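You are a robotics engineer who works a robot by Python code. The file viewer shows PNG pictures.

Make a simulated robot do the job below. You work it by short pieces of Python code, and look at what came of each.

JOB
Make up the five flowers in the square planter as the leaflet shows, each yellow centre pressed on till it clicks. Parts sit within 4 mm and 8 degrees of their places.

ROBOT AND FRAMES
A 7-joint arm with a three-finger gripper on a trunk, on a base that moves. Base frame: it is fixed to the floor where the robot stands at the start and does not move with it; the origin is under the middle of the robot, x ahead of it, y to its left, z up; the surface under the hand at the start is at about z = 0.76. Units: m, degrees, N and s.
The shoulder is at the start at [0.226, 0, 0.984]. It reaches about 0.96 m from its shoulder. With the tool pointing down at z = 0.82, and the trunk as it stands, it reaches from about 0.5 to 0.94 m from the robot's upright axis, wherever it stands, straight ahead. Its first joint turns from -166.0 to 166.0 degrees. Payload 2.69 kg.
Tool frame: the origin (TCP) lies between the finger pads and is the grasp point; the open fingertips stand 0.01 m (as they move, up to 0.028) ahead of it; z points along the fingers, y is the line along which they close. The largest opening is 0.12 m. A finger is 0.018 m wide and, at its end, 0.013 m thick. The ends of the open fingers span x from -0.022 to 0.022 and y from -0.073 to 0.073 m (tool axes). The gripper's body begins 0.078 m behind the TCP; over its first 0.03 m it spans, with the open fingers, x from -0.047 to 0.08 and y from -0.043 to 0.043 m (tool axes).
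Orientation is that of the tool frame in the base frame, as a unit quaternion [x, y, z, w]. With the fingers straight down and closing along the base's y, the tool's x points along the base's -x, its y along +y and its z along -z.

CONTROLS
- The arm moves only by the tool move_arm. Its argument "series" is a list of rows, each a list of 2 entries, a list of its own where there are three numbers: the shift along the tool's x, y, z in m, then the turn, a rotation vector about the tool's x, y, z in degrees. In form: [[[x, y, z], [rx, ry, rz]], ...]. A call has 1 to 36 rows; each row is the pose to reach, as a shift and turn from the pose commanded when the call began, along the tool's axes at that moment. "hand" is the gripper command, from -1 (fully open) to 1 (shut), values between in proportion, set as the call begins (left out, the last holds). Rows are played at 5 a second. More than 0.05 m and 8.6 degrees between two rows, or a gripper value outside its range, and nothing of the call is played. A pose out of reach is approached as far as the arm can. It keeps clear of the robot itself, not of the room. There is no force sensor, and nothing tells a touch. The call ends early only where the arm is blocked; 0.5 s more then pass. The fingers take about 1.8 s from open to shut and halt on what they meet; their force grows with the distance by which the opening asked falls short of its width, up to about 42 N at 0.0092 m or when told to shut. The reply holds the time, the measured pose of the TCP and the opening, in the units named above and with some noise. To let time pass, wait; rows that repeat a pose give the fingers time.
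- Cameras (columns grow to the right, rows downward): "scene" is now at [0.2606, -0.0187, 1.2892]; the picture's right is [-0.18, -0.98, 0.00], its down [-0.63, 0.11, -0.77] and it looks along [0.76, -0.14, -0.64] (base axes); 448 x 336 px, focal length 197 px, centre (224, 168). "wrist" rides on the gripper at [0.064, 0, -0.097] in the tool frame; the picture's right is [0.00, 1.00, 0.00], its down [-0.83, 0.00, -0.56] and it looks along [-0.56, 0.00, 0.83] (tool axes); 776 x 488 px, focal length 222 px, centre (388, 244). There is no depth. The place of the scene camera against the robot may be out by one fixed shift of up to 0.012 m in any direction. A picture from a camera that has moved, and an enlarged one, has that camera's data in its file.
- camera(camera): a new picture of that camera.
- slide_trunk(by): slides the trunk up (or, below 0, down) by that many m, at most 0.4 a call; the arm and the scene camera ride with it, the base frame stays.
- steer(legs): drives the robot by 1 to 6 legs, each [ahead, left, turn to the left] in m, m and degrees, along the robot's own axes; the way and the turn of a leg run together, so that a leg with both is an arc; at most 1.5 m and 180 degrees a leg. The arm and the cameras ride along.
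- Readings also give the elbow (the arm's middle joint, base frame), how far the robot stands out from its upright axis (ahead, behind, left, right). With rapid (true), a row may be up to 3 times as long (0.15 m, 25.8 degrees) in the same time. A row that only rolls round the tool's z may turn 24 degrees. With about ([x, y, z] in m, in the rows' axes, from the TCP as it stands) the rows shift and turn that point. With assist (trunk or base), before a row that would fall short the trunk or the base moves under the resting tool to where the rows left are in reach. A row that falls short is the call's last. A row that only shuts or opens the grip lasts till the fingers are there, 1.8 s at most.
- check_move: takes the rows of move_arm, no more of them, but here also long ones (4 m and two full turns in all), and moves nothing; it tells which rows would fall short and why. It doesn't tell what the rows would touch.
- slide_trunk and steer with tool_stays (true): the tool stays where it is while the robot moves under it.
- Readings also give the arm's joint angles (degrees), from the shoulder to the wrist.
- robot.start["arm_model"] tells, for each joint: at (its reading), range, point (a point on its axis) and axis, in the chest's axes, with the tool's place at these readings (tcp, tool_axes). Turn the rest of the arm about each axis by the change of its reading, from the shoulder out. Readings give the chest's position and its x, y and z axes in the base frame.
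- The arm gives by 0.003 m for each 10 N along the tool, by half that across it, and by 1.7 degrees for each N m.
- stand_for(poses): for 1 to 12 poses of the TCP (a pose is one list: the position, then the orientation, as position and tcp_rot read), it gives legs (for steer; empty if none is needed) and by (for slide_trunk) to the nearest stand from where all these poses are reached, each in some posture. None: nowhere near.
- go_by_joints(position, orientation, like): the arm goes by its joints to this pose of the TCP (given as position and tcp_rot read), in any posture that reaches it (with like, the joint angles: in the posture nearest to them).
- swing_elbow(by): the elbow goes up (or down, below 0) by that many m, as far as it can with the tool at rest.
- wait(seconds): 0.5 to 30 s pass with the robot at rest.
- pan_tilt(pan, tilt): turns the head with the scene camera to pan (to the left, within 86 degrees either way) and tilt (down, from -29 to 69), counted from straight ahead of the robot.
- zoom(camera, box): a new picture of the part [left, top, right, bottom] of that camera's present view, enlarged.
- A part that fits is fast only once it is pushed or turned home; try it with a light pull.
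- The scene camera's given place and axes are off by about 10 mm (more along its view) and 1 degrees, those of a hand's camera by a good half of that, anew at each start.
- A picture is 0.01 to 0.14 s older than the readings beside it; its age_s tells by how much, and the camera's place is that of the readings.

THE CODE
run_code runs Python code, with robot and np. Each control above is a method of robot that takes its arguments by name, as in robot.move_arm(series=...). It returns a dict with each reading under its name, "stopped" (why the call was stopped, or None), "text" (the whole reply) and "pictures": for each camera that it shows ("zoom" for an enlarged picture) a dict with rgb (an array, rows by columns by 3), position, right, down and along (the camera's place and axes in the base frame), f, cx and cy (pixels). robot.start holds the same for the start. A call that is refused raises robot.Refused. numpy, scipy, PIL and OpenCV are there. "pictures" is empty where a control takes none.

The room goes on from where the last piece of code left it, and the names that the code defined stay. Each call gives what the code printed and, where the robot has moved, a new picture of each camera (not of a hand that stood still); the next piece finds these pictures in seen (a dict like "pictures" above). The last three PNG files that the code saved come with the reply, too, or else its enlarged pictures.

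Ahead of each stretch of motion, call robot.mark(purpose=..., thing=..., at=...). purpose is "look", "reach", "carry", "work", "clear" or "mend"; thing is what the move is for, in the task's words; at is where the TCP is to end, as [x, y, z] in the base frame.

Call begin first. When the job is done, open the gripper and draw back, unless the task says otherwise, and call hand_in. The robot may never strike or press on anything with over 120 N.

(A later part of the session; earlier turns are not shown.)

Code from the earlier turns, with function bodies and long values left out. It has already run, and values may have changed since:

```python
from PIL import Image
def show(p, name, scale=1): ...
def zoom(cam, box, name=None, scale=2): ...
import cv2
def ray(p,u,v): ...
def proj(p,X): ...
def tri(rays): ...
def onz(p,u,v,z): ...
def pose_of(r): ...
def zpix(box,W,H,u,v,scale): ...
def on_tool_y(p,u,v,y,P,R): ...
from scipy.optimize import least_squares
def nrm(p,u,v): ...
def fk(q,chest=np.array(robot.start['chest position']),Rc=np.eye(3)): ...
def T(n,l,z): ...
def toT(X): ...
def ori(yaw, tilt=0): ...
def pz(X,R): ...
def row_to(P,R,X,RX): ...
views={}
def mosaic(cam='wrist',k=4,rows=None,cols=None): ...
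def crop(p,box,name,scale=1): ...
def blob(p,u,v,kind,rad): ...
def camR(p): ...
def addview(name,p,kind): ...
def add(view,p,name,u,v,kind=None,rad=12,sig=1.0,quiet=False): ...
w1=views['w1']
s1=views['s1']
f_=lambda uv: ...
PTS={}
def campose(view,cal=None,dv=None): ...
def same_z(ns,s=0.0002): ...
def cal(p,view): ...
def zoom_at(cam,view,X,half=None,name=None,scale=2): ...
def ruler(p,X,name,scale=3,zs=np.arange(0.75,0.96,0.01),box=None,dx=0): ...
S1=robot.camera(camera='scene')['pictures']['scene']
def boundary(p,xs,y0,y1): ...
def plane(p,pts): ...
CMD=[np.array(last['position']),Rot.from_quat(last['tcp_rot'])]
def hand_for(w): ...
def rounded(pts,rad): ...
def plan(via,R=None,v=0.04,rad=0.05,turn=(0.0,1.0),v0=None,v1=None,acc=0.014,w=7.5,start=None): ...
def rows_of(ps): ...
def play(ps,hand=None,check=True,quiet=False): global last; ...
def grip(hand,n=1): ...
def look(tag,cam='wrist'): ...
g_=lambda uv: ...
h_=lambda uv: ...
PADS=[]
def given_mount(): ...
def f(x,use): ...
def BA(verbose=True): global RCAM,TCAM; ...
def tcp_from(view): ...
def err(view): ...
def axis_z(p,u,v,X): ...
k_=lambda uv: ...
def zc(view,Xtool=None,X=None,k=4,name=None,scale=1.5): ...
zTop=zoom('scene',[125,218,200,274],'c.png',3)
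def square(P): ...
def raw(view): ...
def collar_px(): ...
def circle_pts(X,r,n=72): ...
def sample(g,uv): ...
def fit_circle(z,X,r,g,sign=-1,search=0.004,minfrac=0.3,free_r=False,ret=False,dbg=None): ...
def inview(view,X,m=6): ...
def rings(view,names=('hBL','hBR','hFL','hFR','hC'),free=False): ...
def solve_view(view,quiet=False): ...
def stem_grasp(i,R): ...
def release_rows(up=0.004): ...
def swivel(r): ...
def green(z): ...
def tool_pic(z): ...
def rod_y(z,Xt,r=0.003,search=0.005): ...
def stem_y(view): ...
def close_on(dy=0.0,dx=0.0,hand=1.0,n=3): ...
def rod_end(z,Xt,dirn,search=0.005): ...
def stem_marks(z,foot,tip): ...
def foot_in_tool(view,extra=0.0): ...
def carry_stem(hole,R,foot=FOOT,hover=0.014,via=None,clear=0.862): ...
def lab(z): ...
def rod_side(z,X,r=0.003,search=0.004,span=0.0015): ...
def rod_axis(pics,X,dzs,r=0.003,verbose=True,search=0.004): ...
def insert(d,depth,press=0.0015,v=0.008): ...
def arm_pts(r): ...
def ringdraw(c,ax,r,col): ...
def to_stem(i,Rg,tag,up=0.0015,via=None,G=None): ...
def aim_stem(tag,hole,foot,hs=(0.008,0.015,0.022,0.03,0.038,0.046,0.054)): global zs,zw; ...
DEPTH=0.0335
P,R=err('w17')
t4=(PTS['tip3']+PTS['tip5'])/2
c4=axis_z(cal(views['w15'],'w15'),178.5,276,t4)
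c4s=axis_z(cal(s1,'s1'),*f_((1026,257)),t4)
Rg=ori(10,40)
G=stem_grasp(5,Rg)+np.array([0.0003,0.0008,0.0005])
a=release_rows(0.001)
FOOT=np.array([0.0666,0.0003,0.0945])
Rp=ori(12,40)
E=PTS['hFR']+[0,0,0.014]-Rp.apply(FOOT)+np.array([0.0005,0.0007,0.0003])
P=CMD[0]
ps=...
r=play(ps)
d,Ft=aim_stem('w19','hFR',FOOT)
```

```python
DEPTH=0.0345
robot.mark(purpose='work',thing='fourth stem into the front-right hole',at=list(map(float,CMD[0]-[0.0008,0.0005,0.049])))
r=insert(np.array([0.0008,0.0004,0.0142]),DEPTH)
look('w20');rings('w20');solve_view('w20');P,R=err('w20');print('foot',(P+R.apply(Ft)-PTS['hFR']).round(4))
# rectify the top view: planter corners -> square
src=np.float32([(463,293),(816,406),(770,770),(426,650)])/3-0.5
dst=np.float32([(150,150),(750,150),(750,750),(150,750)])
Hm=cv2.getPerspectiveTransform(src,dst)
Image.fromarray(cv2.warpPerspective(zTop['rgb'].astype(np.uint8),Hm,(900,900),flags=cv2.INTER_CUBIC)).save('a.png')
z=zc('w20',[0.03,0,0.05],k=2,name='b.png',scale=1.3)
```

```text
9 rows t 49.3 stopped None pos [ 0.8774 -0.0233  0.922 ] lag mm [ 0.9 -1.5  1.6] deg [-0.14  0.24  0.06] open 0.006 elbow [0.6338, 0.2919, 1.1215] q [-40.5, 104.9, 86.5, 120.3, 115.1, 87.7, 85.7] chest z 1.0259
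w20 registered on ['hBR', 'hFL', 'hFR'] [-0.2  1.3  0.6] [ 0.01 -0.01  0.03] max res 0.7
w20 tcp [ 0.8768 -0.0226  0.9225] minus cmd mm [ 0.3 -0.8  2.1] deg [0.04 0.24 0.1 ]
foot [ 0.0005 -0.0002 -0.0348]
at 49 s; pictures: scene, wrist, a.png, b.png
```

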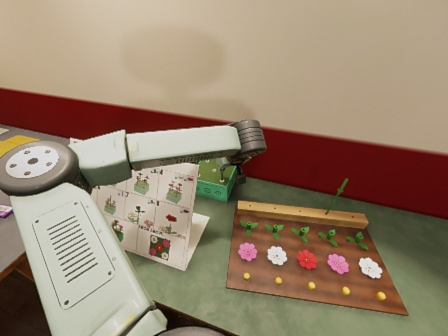

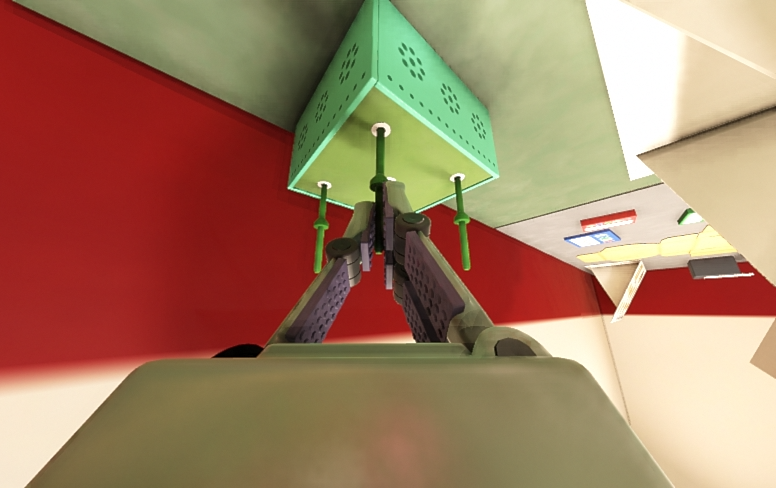

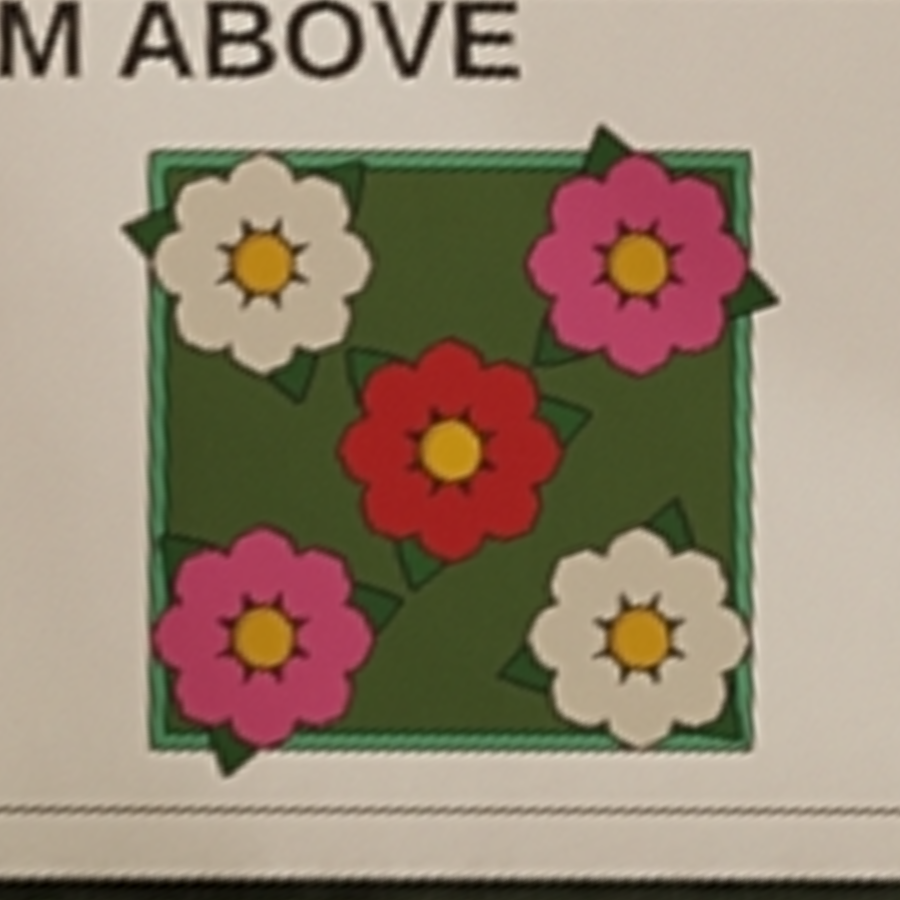

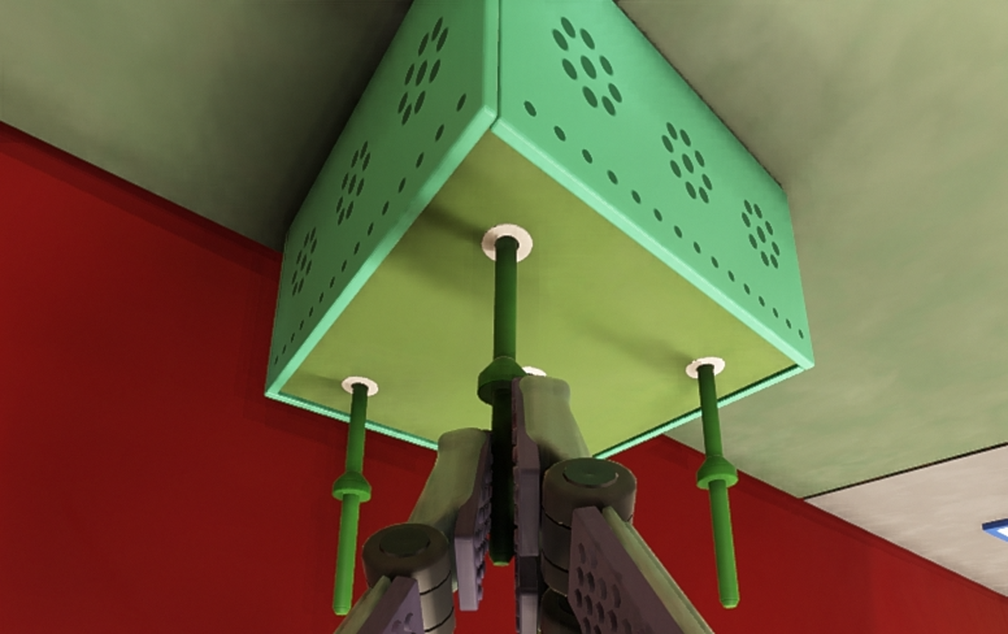

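```python
BA(False)
cw,cs=cal(w1,'w1'),cal(s1,'s1')
LT={1:[((1077,810),(501,466)),((1208,852),(383,453)),((1210,711),(438,551))],
    2:[((887,764),(663,479)),((1035,789),(541,477)),((997,640),(623,574))],
    3:[((685,710),(826,493)),((845,719),(708,503)),((766,563),(814,598))],
    4:[((470,652),(991,508)),((636,642),(880,536)),((513,481),(1007,617))],
    5:[((238,589),(1158,523)),((403,554),(1060,561)),((233,392),(1206,639))]}
LEAFYAW={}
for i,L in LT.items():
    o=[]
    for a,b in L:
        X,res=tri([ray(cw,a[0]+700,a[1]),ray(cs,*f_(b))]);v=X-PTS[f'leaf{i}']
        o.append((round(np.degrees(np.arctan2(v[1],v[0]))%120,1),round(np.hypot(*v[:2]),4),round(X[2],4)))
    LEAFYAW[i]=np.mean([q[0] for q in o]);print(i,PTS[f'leaf{i}'].round(4),np.array(o).tolist())
print('tray corner',tri([ray(cw,1575+700,307),ray(cs,*f_((293,878)))]))
for n in ['peg1','cap1','hC']: print(n,PTS[n].round(4))
rows=[];rhs=[]
for v,xs,y0,y1 in [('w1',range(20,460,40),310*4,356*4),('w5',range(20,1000,80),230*4,290*4),('w13',range(10,290,20),255,320),('w16',range(10,290,20),270,320),('w19',range(10,290,20),270,320)]:
    p=cal(views[v],v);pts=boundary(p,xs,y0,y1)
    sl=[toT(ray(p,*q)[1]) for q in pts];m=np.median([d[2]/d[0] for d in sl]);o=toT(p['position'])
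    print(v,o.round(3),round(m,3));rows.append([-m,1]);rhs.append(o[2]-m*o[0])
p=cal(S1,'s1');m=np.median([toT(ray(p,*q)[1])[2]/toT(ray(p,*q)[1])[0] for q in ps_]) if 'ps_' in dir() else -0.506
o=toT(p['position']);rows.append([-m,1]);rhs.append(o[2]-m*o[0])
print(np.linalg.lstsq(np.array(rows),np.array(rhs),rcond=None)[:2],'back holes n',toT(PTS['hBL'])[0],toT(PTS['hBR'])[0])
```

```text
rms 0.36 outliers []
wrist [  4.9   5.1 -10.4] [-0.17 -0.    0.32] sd [0.6 0.8 0.6] [0.07 0.06 0.07] in tool [ 0.0654  0.0046 -0.1077]
1 [ 0.7203 -0.0813  0.7963] [[41.4, 0.0354, 0.7808], [42.3, 0.0351, 0.7805], [42.7, 0.0361, 0.7812]]
2 [ 0.6947 -0.1617  0.7963] [[49.1, 0.0356, 0.781], [49.4, 0.0359, 0.7802], [49.7, 0.0359, 0.7801]]
3 [ 0.6692 -0.2416  0.7963] [[55.7, 0.0359, 0.7805], [57.1, 0.0355, 0.7815], [57.2, 0.0364, 0.7795]]
4 [ 0.6435 -0.3217  0.7963] [[62.6, 0.0367, 0.7789], [61.4, 0.0352, 0.7755], [62.6, 0.0362, 0.7812]]
5 [ 0.6175 -0.4017  0.7963] [[68.7, 0.0387, 0.7771], [70.1, 0.0363, 0.7798], [70.7, 0.036, 0.7802]]
tray corner (array([0.56044117, 0.02383829, 0.7668647 ]), [np.float64(0.00019958612117765864), np.float64(0.00019958612117749281)])
peg1 [ 0.6395 -0.0553  0.7763]
cap1 [ 0.5745 -0.0346  0.7741]
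hC [ 9.499e-01 -7.000e-04  8.408e-01]
w1 [0.61  0.081 1.123] -0.379
w5 [0.788 0.411 1.021] -0.155
w13 [0.786 0.318 1.009] -0.065
w16 [0.727 0.377 1.01 ] -0.05
w19 [0.694 0.314 1.012] -0.055
(array([0.94815282, 0.99765155]), array([1.30246745e-05])) back holes n 0.88986340578515 0.8897681071695854
at 49 s; pictures: none, as the robot has not moved
```

```python
def wall_slope(v):
    p=cal(views[v],v);k=p['f']/222.1;o=toT(p['position']);out=[]
    img=p['rgb'].astype(float);g=img[...,1]/(img[...,0]+3)
    for dl in np.arange(-0.25,0.25,0.01):
        zs_=np.arange(0.965,1.03,0.0002);X=np.array([T(0.95,o[1]+dl,z) for z in zs_]);uv=proj(p,X)
        if ((X-p['position'])@p['along']).min()<0.02 or uv.min()<2 or uv[:,0].max()>774*k or uv[:,1].max()>486*k: continue
        u,w=uv.T/k
        if ((w>352)&(u>135-(w-360)*1.0)&(u<595+(w-360)*0.7)).any() or ((u>245)&(u<510)&(w>170)).any(): continue
        pr=sample(g,uv);a,b=pr[:25].mean(),pr[-25:].mean()
        if a>0.3 or b<0.75: continue
        i=np.argmax(pr>(a+b)/2);out.append((zs_[i]-o[2])/(0.95-o[0]))
    return o,out
rows=[];rhs=[]
for v in ['w1','w2','w3','w5','w6','w7','w9','w12','w13','w14','w15','w16','w17','w18','w19','w20']:
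    o,out=wall_slope(v)
    if len(out)>2:
        m=np.median(out);rows.append([-m,1]);rhs.append(o[2]-m*o[0]);print(v,o.round(3),len(out),round(m,4),np.std(out).round(4))
A=np.array(rows);b=np.array(rhs);x=np.linalg.lstsq(A,b,rcond=None)[0];print(x,((A@x-b)*1e3).round(1))
c=cal(views['w13'],'w13')
print('table back edge',[toT(onz(cal(views['w5'],'w5'),u/1.1+900,v/1.1,0.762)).round(3) for u,v in [(815,376),(1300,764)]])
```

```text
w1 [0.61  0.081 1.123] 7 -0.3735 0.0003
w2 [0.617 0.175 0.963] 6 0.1111 0.0003
w5 [0.788 0.411 1.021] 7 -0.1331 0.003
w13 [0.786 0.318 1.009] 6 -0.0543 0.0012
w16 [0.727 0.377 1.01 ] 11 -0.0428 0.0005
w19 [0.694 0.314 1.012] 11 -0.0464 0.0007
w20 [0.694 0.312 0.963] 3 0.1506 0.0
[0.94226672 1.00002899] [ 0.5  0.9 -0.4 -0.6 -0.3 -0.1 -0. ]
table back edge [array([0.934, 0.56 , 0.762]), array([0.935, 0.866, 0.762])]
at 49 s; pictures: none, as the robot has not moved
```

```python
P1,R1=tcp_from('w1');cs=cal(s1,'s1')
box=[1180,220,1640,800];sc=2.2
im=cv2.resize(s1['rgb'][box[1]:box[3],box[0]:box[2]],None,fx=sc,fy=sc,interpolation=cv2.INTER_CUBIC)
im=np.clip(255*(im/255.)**0.7,0,255).astype(np.uint8)
def dr(pts,col,closed=True):
    uv=(proj(cs,P1+R1.apply(pts))-box[:2])*sc;cv2.polylines(im,[uv.astype(np.int32)],closed,col,1)
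for z,col in ((-0.085,(255,255,0)),(-0.108,(0,255,255)),(-0.135,(255,0,255))):
    dr([(-0.047,0.043,z),(0.03,0.043,z),(0.03,-0.043,z),(-0.047,-0.043,z)],col)
for x in (-0.047,-0.03,0,0.03): dr([(x,0.043,-0.078),(x,0.043,-0.14)],(255,255,255),False)
t=np.linspace(0,2*np.pi,50)
for z in (-0.15,-0.17,-0.2): dr(np.c_[0.04*np.cos(t),0.04*np.sin(t),z+0*t],(0,255,0))
Image.fromarray(im).save('a.png')
```

```text
at 49 s; pictures: a.png
```

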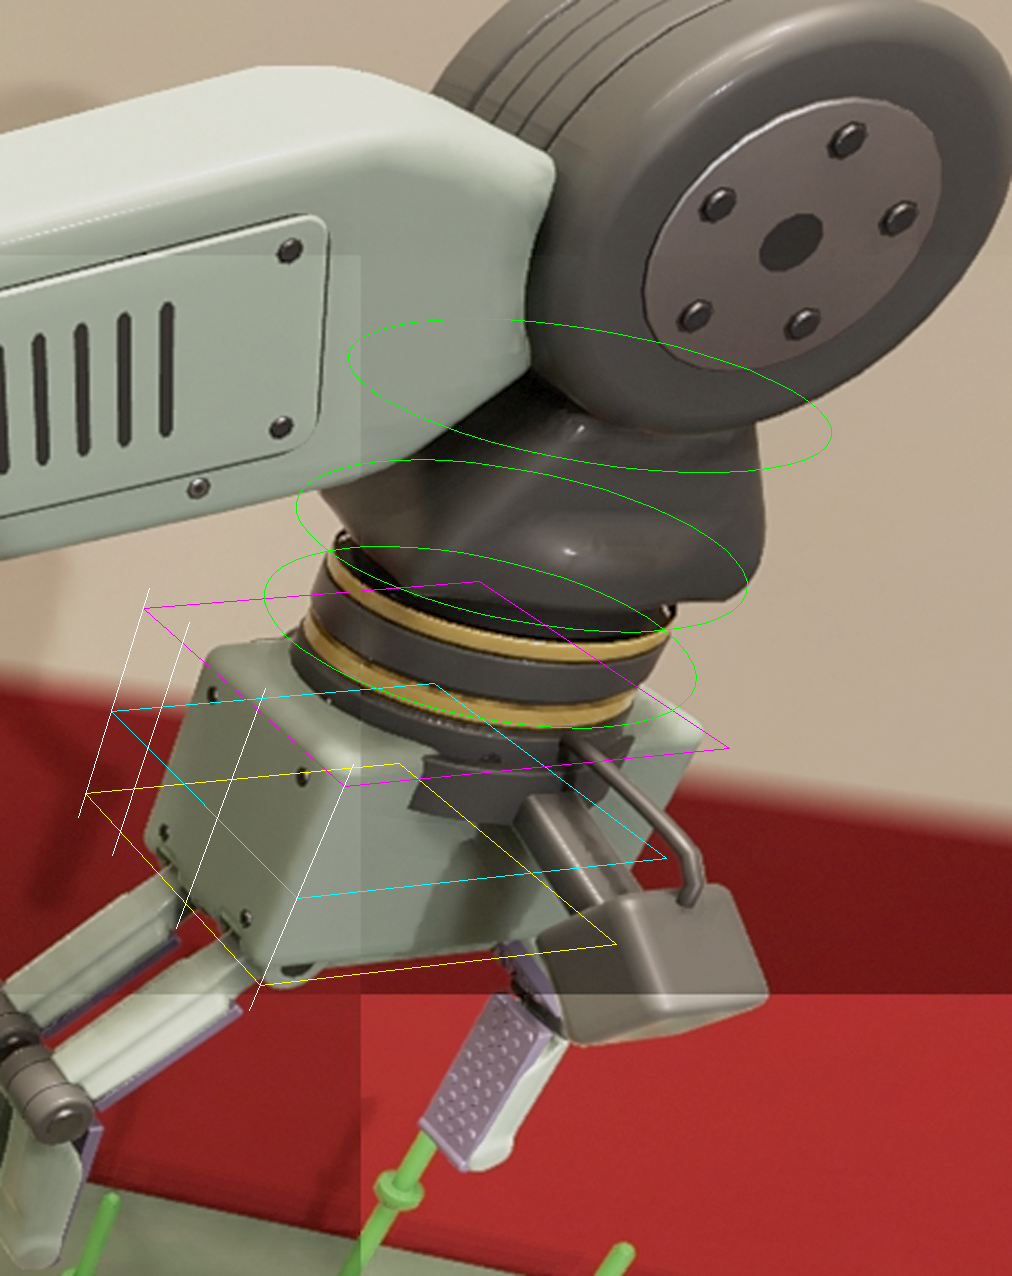

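```python
ZS=0.0157   # sleeve top, in tool z, when gripped
Rg=ori(42,0);G=PTS['leaf1']-Rg.apply([0,0.0007,ZS])+np.array([0.0003,0.0005,0.0003])
a=release_rows(0.002);P=a[-1][0]
ps=a+plan([P+[-0.035,-0.012,0.055],G+[0.0,0.0,0.12],G],Rg,rad=0.05,start=a[-1],turn=(0.15,0.8))
for p,R in ps: print(p.round(3),end=' ')
robot.mark(purpose='reach',thing='first leaves',at=list(map(float,G)))
r=play(ps,hand=hand_for(0.03));look('w21');err('w21');print('swivel',round(swivel(r),1))
z=zc('w21',[0,0,0.025],k=3,name='a.png',scale=1.6)
look('s21','scene');P,R=tcp_from('w21');zs=zoom_at('scene','s21',P+[0,0,0.07],3.2,'b.png',2.5)
```

```text
[ 0.877 -0.022  0.922] [ 0.877 -0.022  0.922] [ 0.869 -0.024  0.934] [ 0.856 -0.029  0.955] [ 0.826 -0.04   0.967] [ 0.801 -0.05   0.962] [ 0.781 -0.058  0.955] [ 0.761 -0.065  0.947] [ 0.743 -0.073  0.936] [ 0.729 -0.078  0.918] [ 0.721 -0.081  0.889] [ 0.721 -0.081  0.859] [ 0.721 -0.081  0.836] [ 0.721 -0.081  0.821] [ 0.721 -0.081  0.812] 15 rows t 52.7 stopped None pos [ 0.7196 -0.0831  0.8111] lag mm [-1.5 -1.8 -1.2] deg [ 0.21  0.08 -0.16] open 0.0299 elbow [0.66, 0.2734, 1.0553] q [-35.2, 94.5, 89.2, 121.0, 85.7, 88.5, 52.2] chest z 1.0255
w21 tcp [ 0.7192 -0.0841  0.8119] minus cmd mm [-1.9 -2.8 -0.4] deg [ 0.2   0.08 -0.08]
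swivel 3.7
at 53 s; pictures: scene, wrist, a.png, b.png
```

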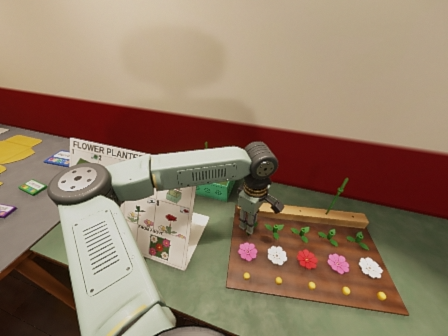

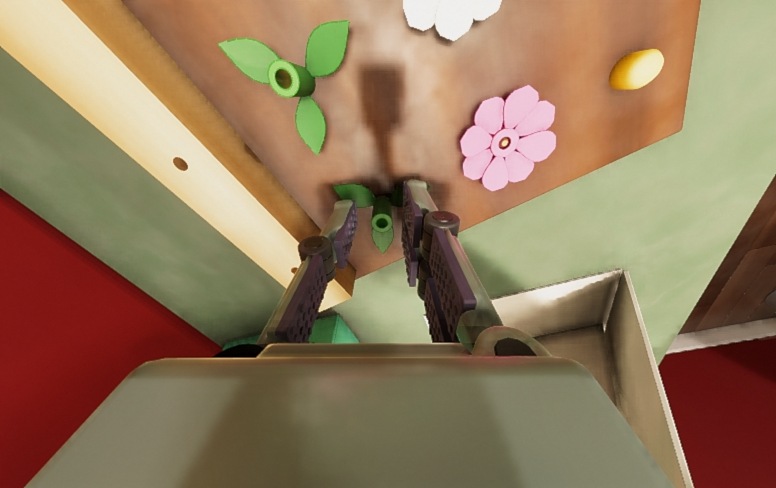

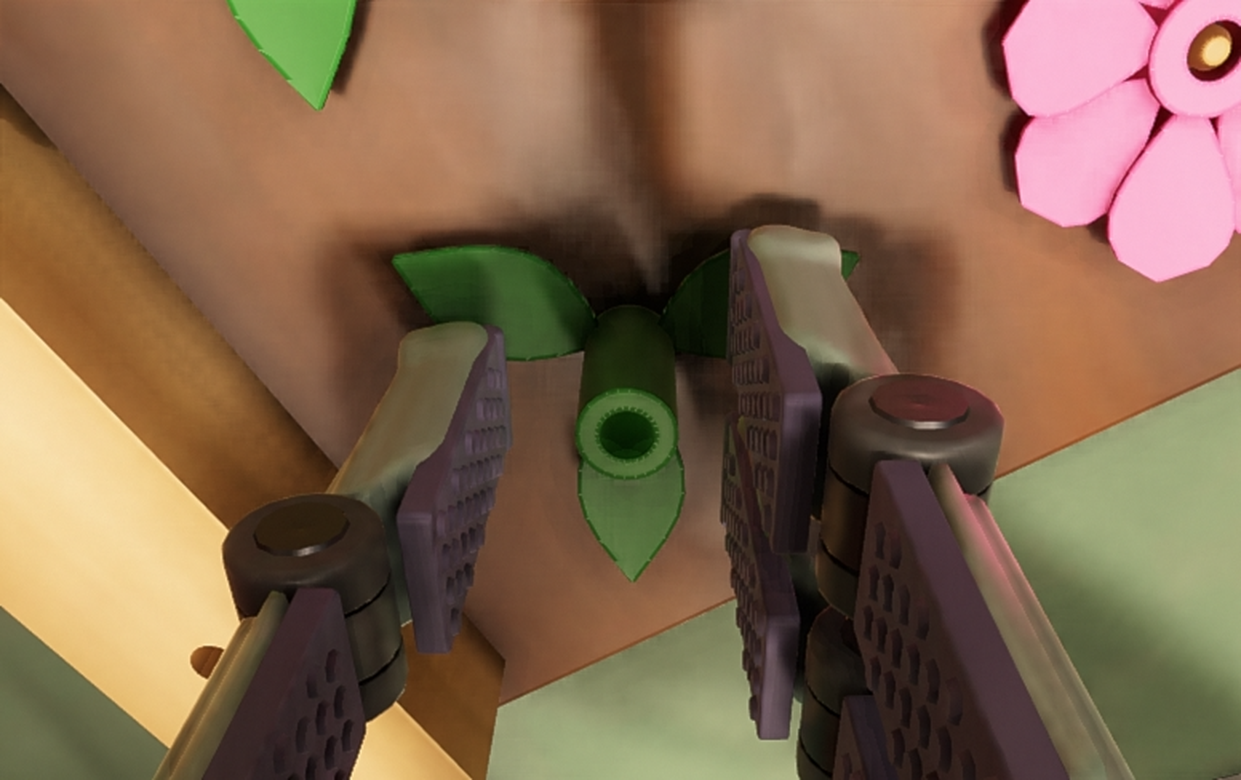

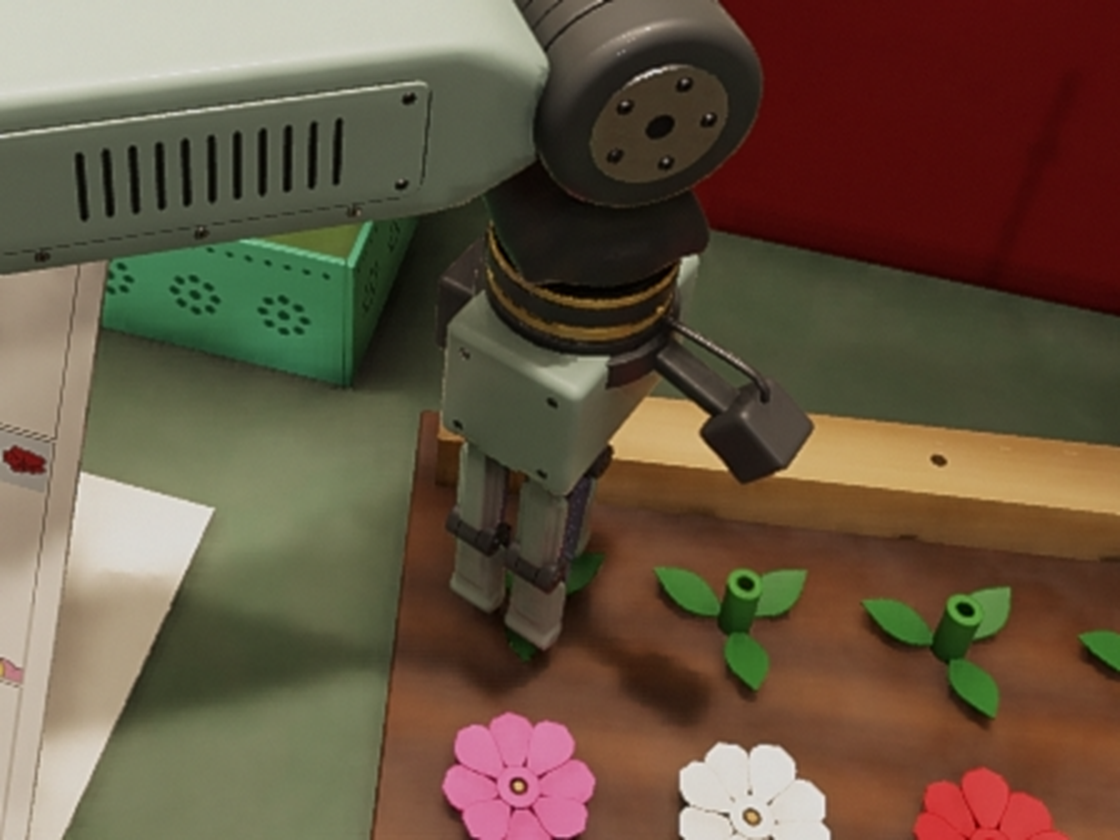

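```python
r=robot.swing_elbow(by=0.09);last=r;print(r['text']);print('swivel',swivel(r))
look('w22');P,R=err('w22')
def gch(z): return z['rgb'][...,1].astype(float)
def peg_fit(view,n):
    z=zc(view,X=PTS[n],k=6);u,v=proj(z,PTS[n]);a=z['rgb'].astype(float)
    o=fit_circle(z,PTS[n],0.0016,a[...,1],-1,search=0.003,free_r=True,minfrac=0.5)
    if o: add(view,z,n,*proj(z,o[0]),sig=1.5);print(n,((o[0]-PTS[n])*1e3).round(1),round(o[1]*1e3,2),round(o[2],2))
def leaf_fit(view,n,dbg=None,register=True):
    z=zc(view,X=PTS[n],k=6)
    o=fit_circle(z,PTS[n],0.0036,gch(z),1,search=0.004,free_r=True,minfrac=0.5,dbg=dbg)
    if o:
        if register: add(view,z,n,*proj(z,o[0]),sig=1.5)
        print(n,((o[0]-PTS[n])*1e3).round(1),round(o[1]*1e3,2),round(o[2],2))
    return o
peg_fit('w22','peg1');leaf_fit('w22','leaf2',dbg='b.png');o=leaf_fit('w22','leaf1',dbg='a.png')
solve_view('w22');P,R=err('w22');print('sleeve top in tool',R.inv().apply(PTS['leaf1']-P).round(4))
```

```text
time: 53.7
position: [0.7195, -0.0832, 0.8111]
tcp_rot: [-0.357, 0.934, 0.001, 0.002]
opening: 0.0299
joint angles: [-34.1, 109.9, 98.4, 121.1, 76.8, 73.2, 54.5]
elbow: [0.6435, 0.2576, 1.1439]
trunk travel left (down, up): [-0.604, 0.009]
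robot x, y, heading: [0.118, 0.0941, 0.1]
stands out: [0.648, 0.306, 0.306, 0.306]
chest position: [0.2455, 0.0949, 1.0282]
chest axes: [[1.0, -0.0015, 0.0001], [0.0015, 1.0, 0.0001], [-0.0001, -0.0001, 1.0]]
head pan, tilt: [-10.2, 39.4]
swivel 21.187257290232946
w22 tcp [ 0.7204 -0.0843  0.8115] minus cmd mm [-0.7 -3.  -0.8] deg [ 0.28 -0.07 -0.11]
peg1 [ 0.4 -0.9  0. ] 1.69 0.8
leaf2 [ 0.5 -0.7  0. ] 3.59 1.0
leaf1 [ 0.6 -0.8  0. ] 3.73 0.61
w22 registered on ['peg1', 'leaf2', 'leaf1'] [-0.4  0.7  0. ] [ 0.01  0.01 -0.01] max res 0.6
w22 tcp [ 0.7199 -0.0835  0.8115] minus cmd mm [-1.1 -2.2 -0.8] deg [ 0.29 -0.06 -0.12]
sleeve top in tool [-0.0017  0.0014  0.0152]
at 54 s; pictures: scene, wrist, b.png, a.png
```

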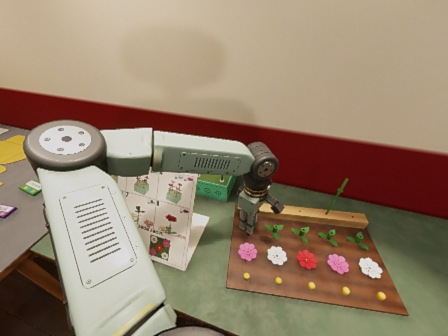

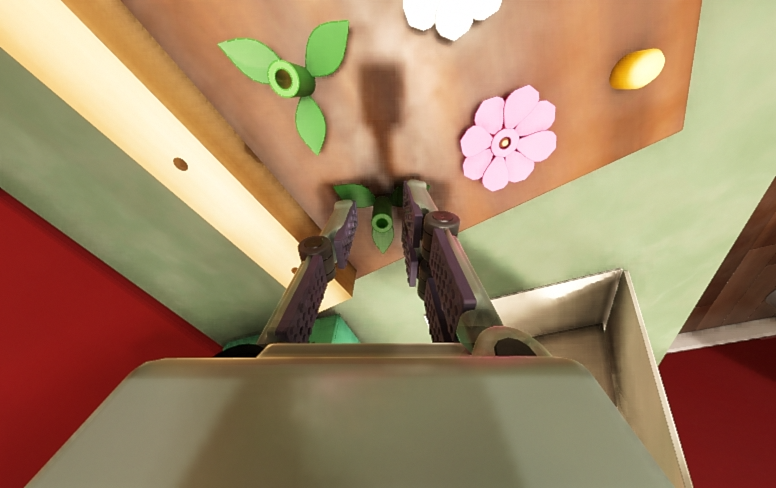

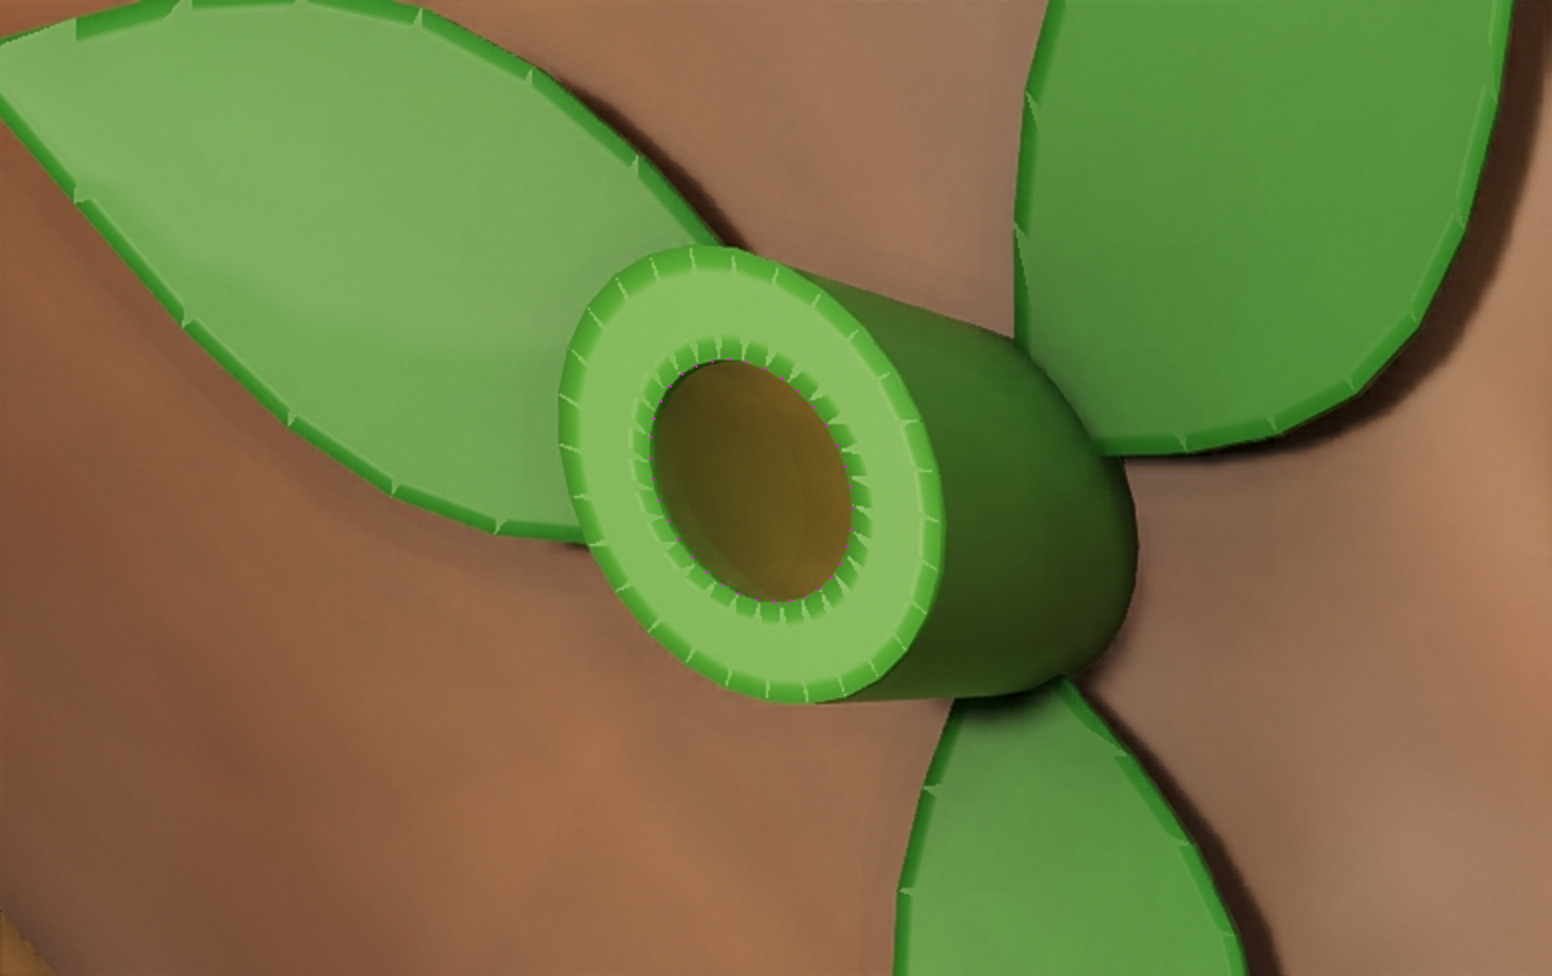

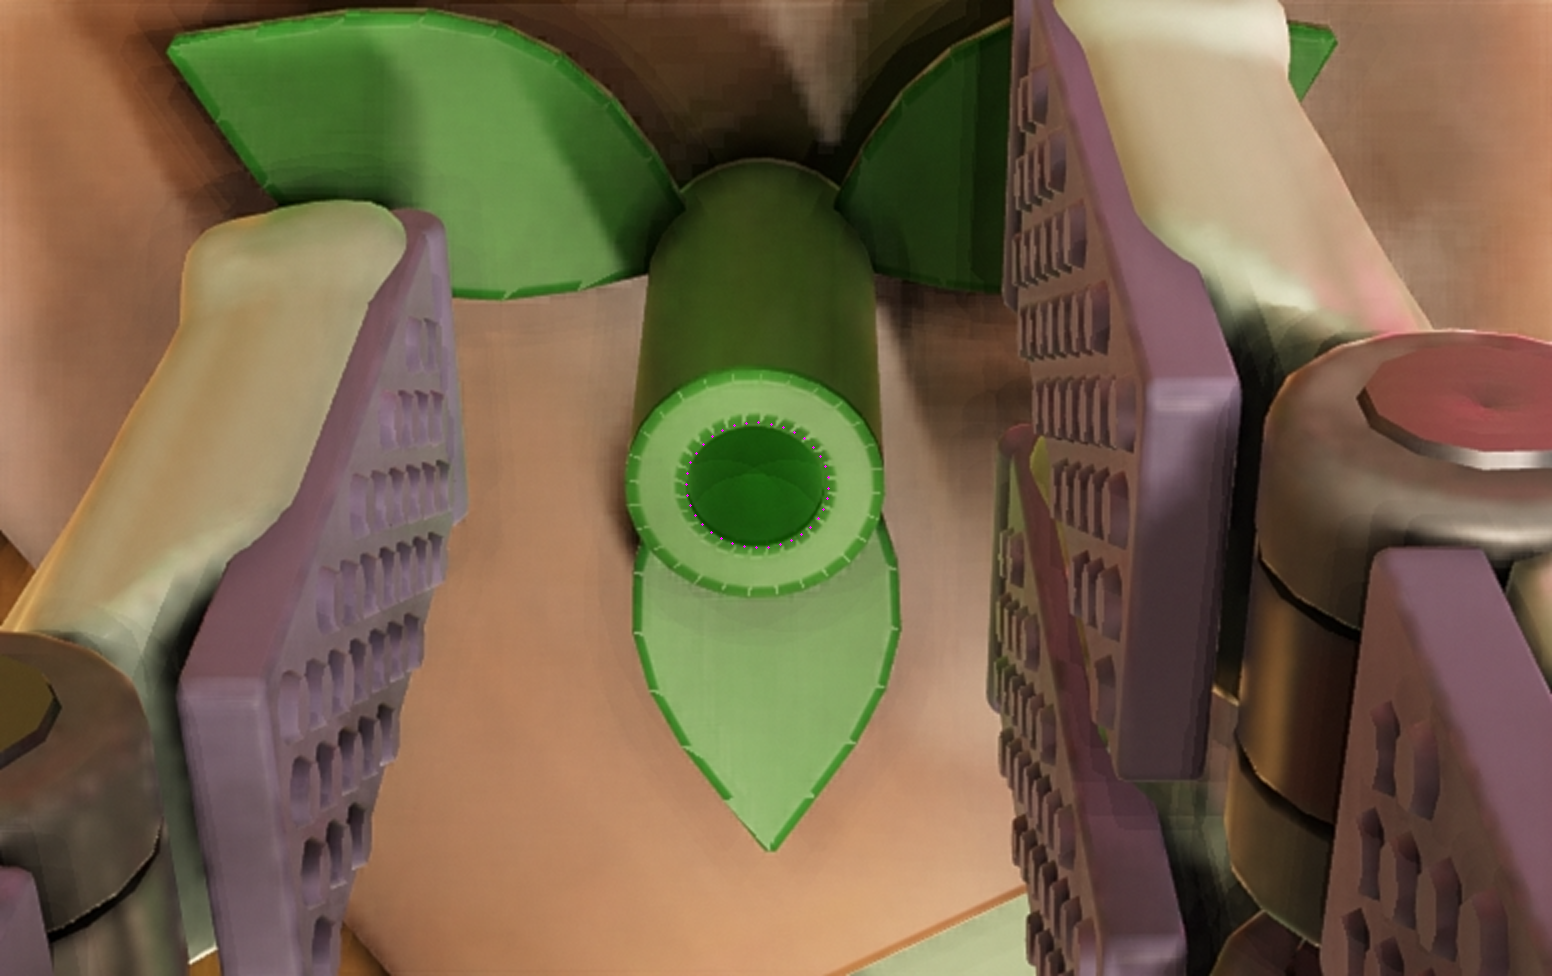

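```python
def f(x,use):
    out=[]
    for xy,xc,sd_,ys,op,tr in PADS:
        if op not in use: continue
        hw=x[2] if tr==0 else x[6]
        X=np.array([x[0]+xc/0.013*x[8]+sd_*hw,x[1]+ys*(op/2+x[3]+tr*x[7]),x[4]-tr*x[5]])
        c=RCAM.T@(X-TCAM);out+=list((c[:2]/c[2]-xy)*222/0.7)
    return np.r_[out,(x[3]-0.0003)/0.001,(x[4]-0.028)/0.001,x[7]/0.002,(x[8]-0.013)/0.0005]
s=least_squares(f,np.r_[0,0,0.009,0,0.028,0.046,0.009,0,0.013],x_scale=1e-3,loss='soft_l1',args=([0.04],));print(s.x.round(4))
GX,GY=s.x[:2]
```

```text
[-0.0017 -0.0005  0.0091  0.0002  0.028   0.0465  0.0086  0.0018  0.0132]
at 54 s; pictures: none, as the robot has not moved
```

```python
r=close_on(0.0012,0.0,n=4)
look('w23');P,R=err('w23')
peg_fit('w23','peg1');leaf_fit('w23','leaf2');solve_view('w23');P,R=err('w23')
o=leaf_fit('w23','leaf1',dbg='a.png',register=False)
if o: print('sleeve top in tool',R.inv().apply(o[0]-P).round(4))
```

```text
4 rows t 54.6 stopped None pos [ 0.7196 -0.0825  0.8114] lag mm [-0.7 -2.1 -0.9] deg [ 0.15 -0.07 -0.16] open 0.0129 elbow [0.6484, 0.2599, 1.1341] q [-34.6, 108.6, 97.4, 121.2, 77.5, 74.6, 54.3] chest z 1.0252
w23 tcp [ 0.7198 -0.0833  0.8121] minus cmd mm [-0.5 -2.9 -0.2] deg [ 0.13 -0.02  0.  ]
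peg1 [-0.1 -0.9  0. ] 1.7 0.88
leaf2 [ 0.5 -1.3  0. ] 3.62 1.0
w23 registered on ['peg1', 'leaf2'] [-0.1  1.1 -0.6] [ 0.02 -0.   -0.03] max res 0.8
w23 tcp [ 0.7197 -0.0823  0.8115] minus cmd mm [-0.6 -1.8 -0.8] deg [ 0.14 -0.02 -0.03]
at 55 s; pictures: scene, wrist, a.png
```

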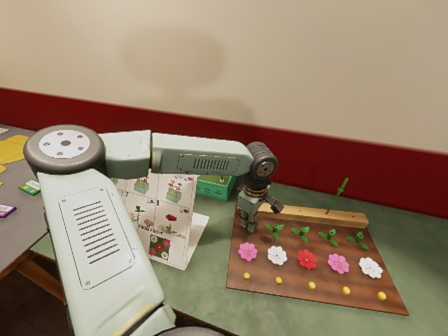

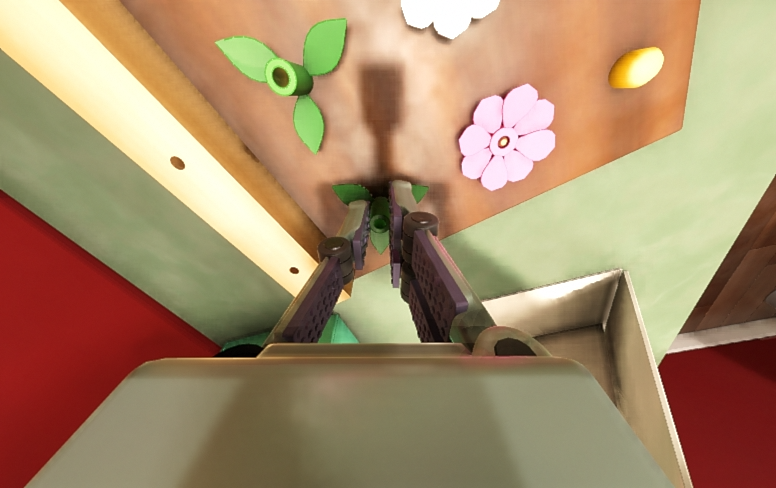

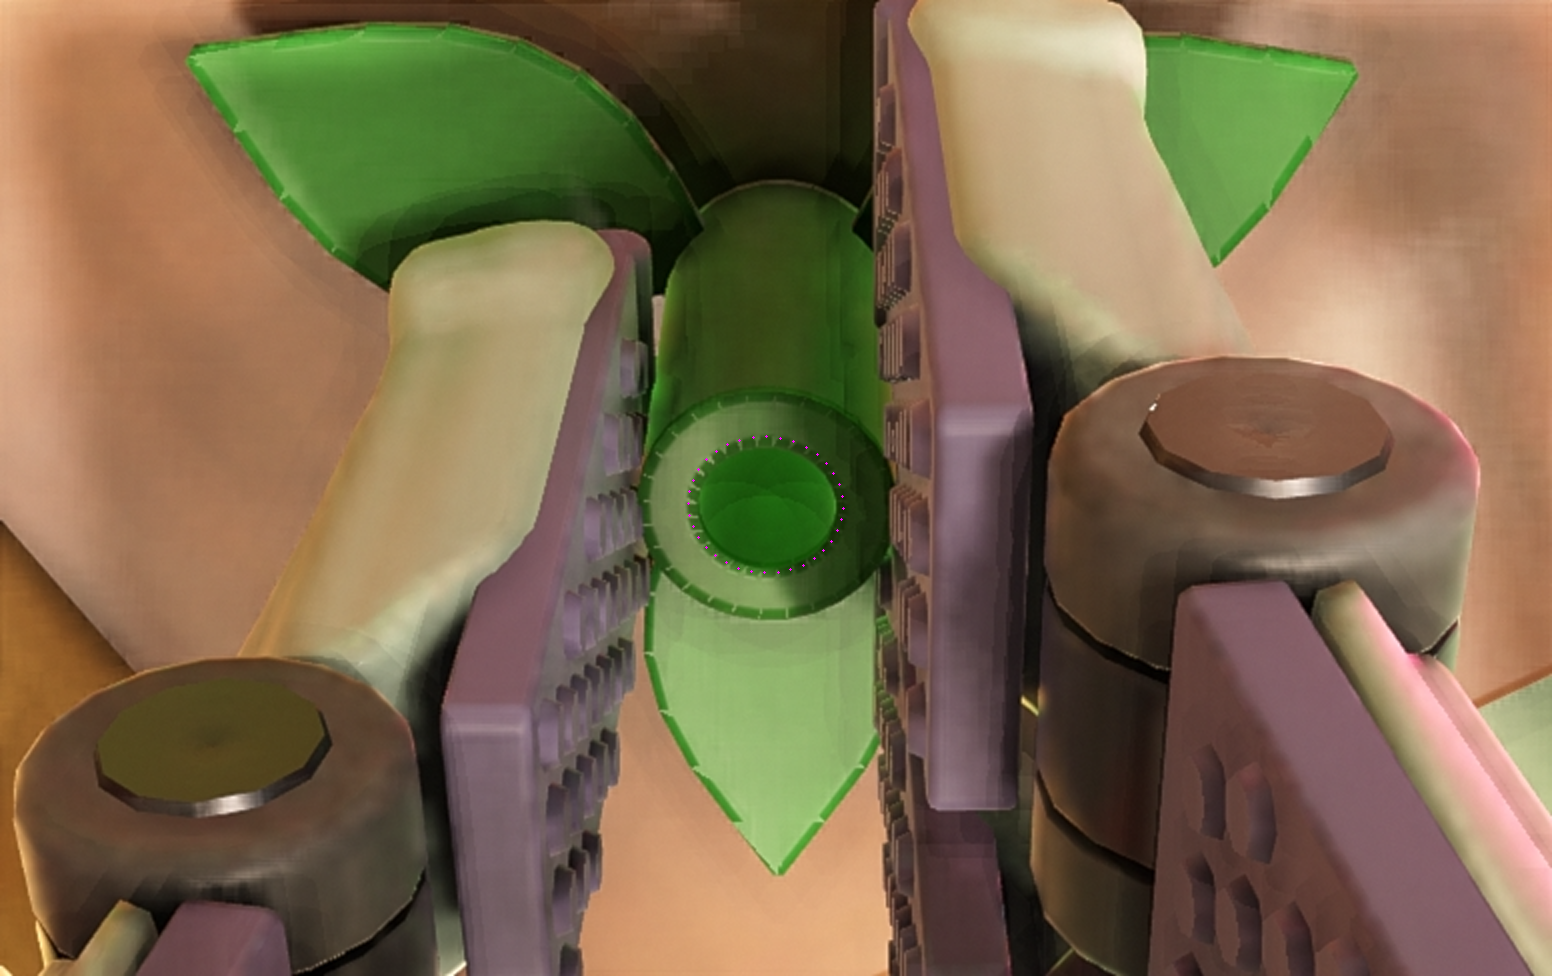

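```python
def in_tool_z(z,u,v,zt):
    return onz(tool_pic(z),u,v,zt)
z=zc('w23',X=PTS['leaf1'],k=6);P,R=tcp_from('w23')
ST=in_tool_z(z,767/2,506/2,R.inv().apply(PTS['leaf1']-P)[2]);print('sleeve top in tool',ST.round(4), R.inv().apply(PTS['leaf1']-P).round(4))
SL=0.0295
TIPZ=PTS['hC'][2]-0.0348+0.1235;print('tip z',TIPZ)
def carry(part,hole,R,ztip,hover=0.022,via=None,zt=None,what='leaves to a stem',off=(0.0005,0.001,0.0005),turn=(0.25,0.9)):
    """part: tool point of the part's lower mouth"""
    H=np.r_[PTS[hole][:2],ztip];E=H+[0,0,hover]-R.apply(part)+off;P=CMD[0];zt=zt or E[2]+0.004
    u=(E-P)*[1,1,0];u/=np.linalg.norm(u)
    pts=[np.r_[P[:2],P[2]+0.6*(zt-P[2])]]+(via or [np.r_[(P+u*0.07)[:2],zt]])+[np.r_[(E-u*0.02)[:2],zt],E]
    robot.mark(purpose='carry',thing=what,at=list(map(float,E-[0,0,hover+0.02])))
    ps=plan(pts,R,rad=0.05,v0=0.005,acc=0.008,turn=turn)
    r=play(ps);print('swivel',round(swivel(r),1));return r
SB=ST+[0,0,SL]
r=carry(SB,'hFL',ori(17.5,0),TIPZ)
look('w24');rings('w24');solve_view('w24');P,R=err('w24')
look('s24','scene');rings('s24');solve_view('s24')
zw=zc('w24',[0,0,0.06],k=3,name='a.png',scale=1.6)
zs=zoom_at('scene','s24',PTS['hC']+[0,0,0.08],5,'b.png',2.5)
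```

```text
sleeve top in tool [-0.0021 -0.0002  0.0152] [-0.0011  0.0003  0.0152]
tip z 0.9295462962447114
15 rows t 58.2 stopped None pos [0.929  0.0611 0.997 ] lag mm [ 0.5 -2.1  0.3] deg [-0.15  0.21  0.11] open 0.0129 elbow [0.6452, 0.265, 1.1367] q [-35.4, 107.1, 80.3, 73.1, 75.8, 104.0, 121.4] chest z 1.0254
swivel 2.6
w24 registered on ['hBL', 'hBR', 'hFL', 'hFR', 'hC'] [-0.7 -0.2 -0.4] [-0.    0.03 -0.02] max res 0.5
w24 tcp [0.9283 0.0613 0.9963] minus cmd mm [-0.2 -1.9 -0.5] deg [-0.07  0.22  0.07]
s24 registered on ['hBL', 'hBR', 'hFL', 'hFR', 'hC'] [-0.1  0.1  0. ] [0. 0. 0.] max res 0.4
at 58 s; pictures: scene, wrist, a.png, b.png
```

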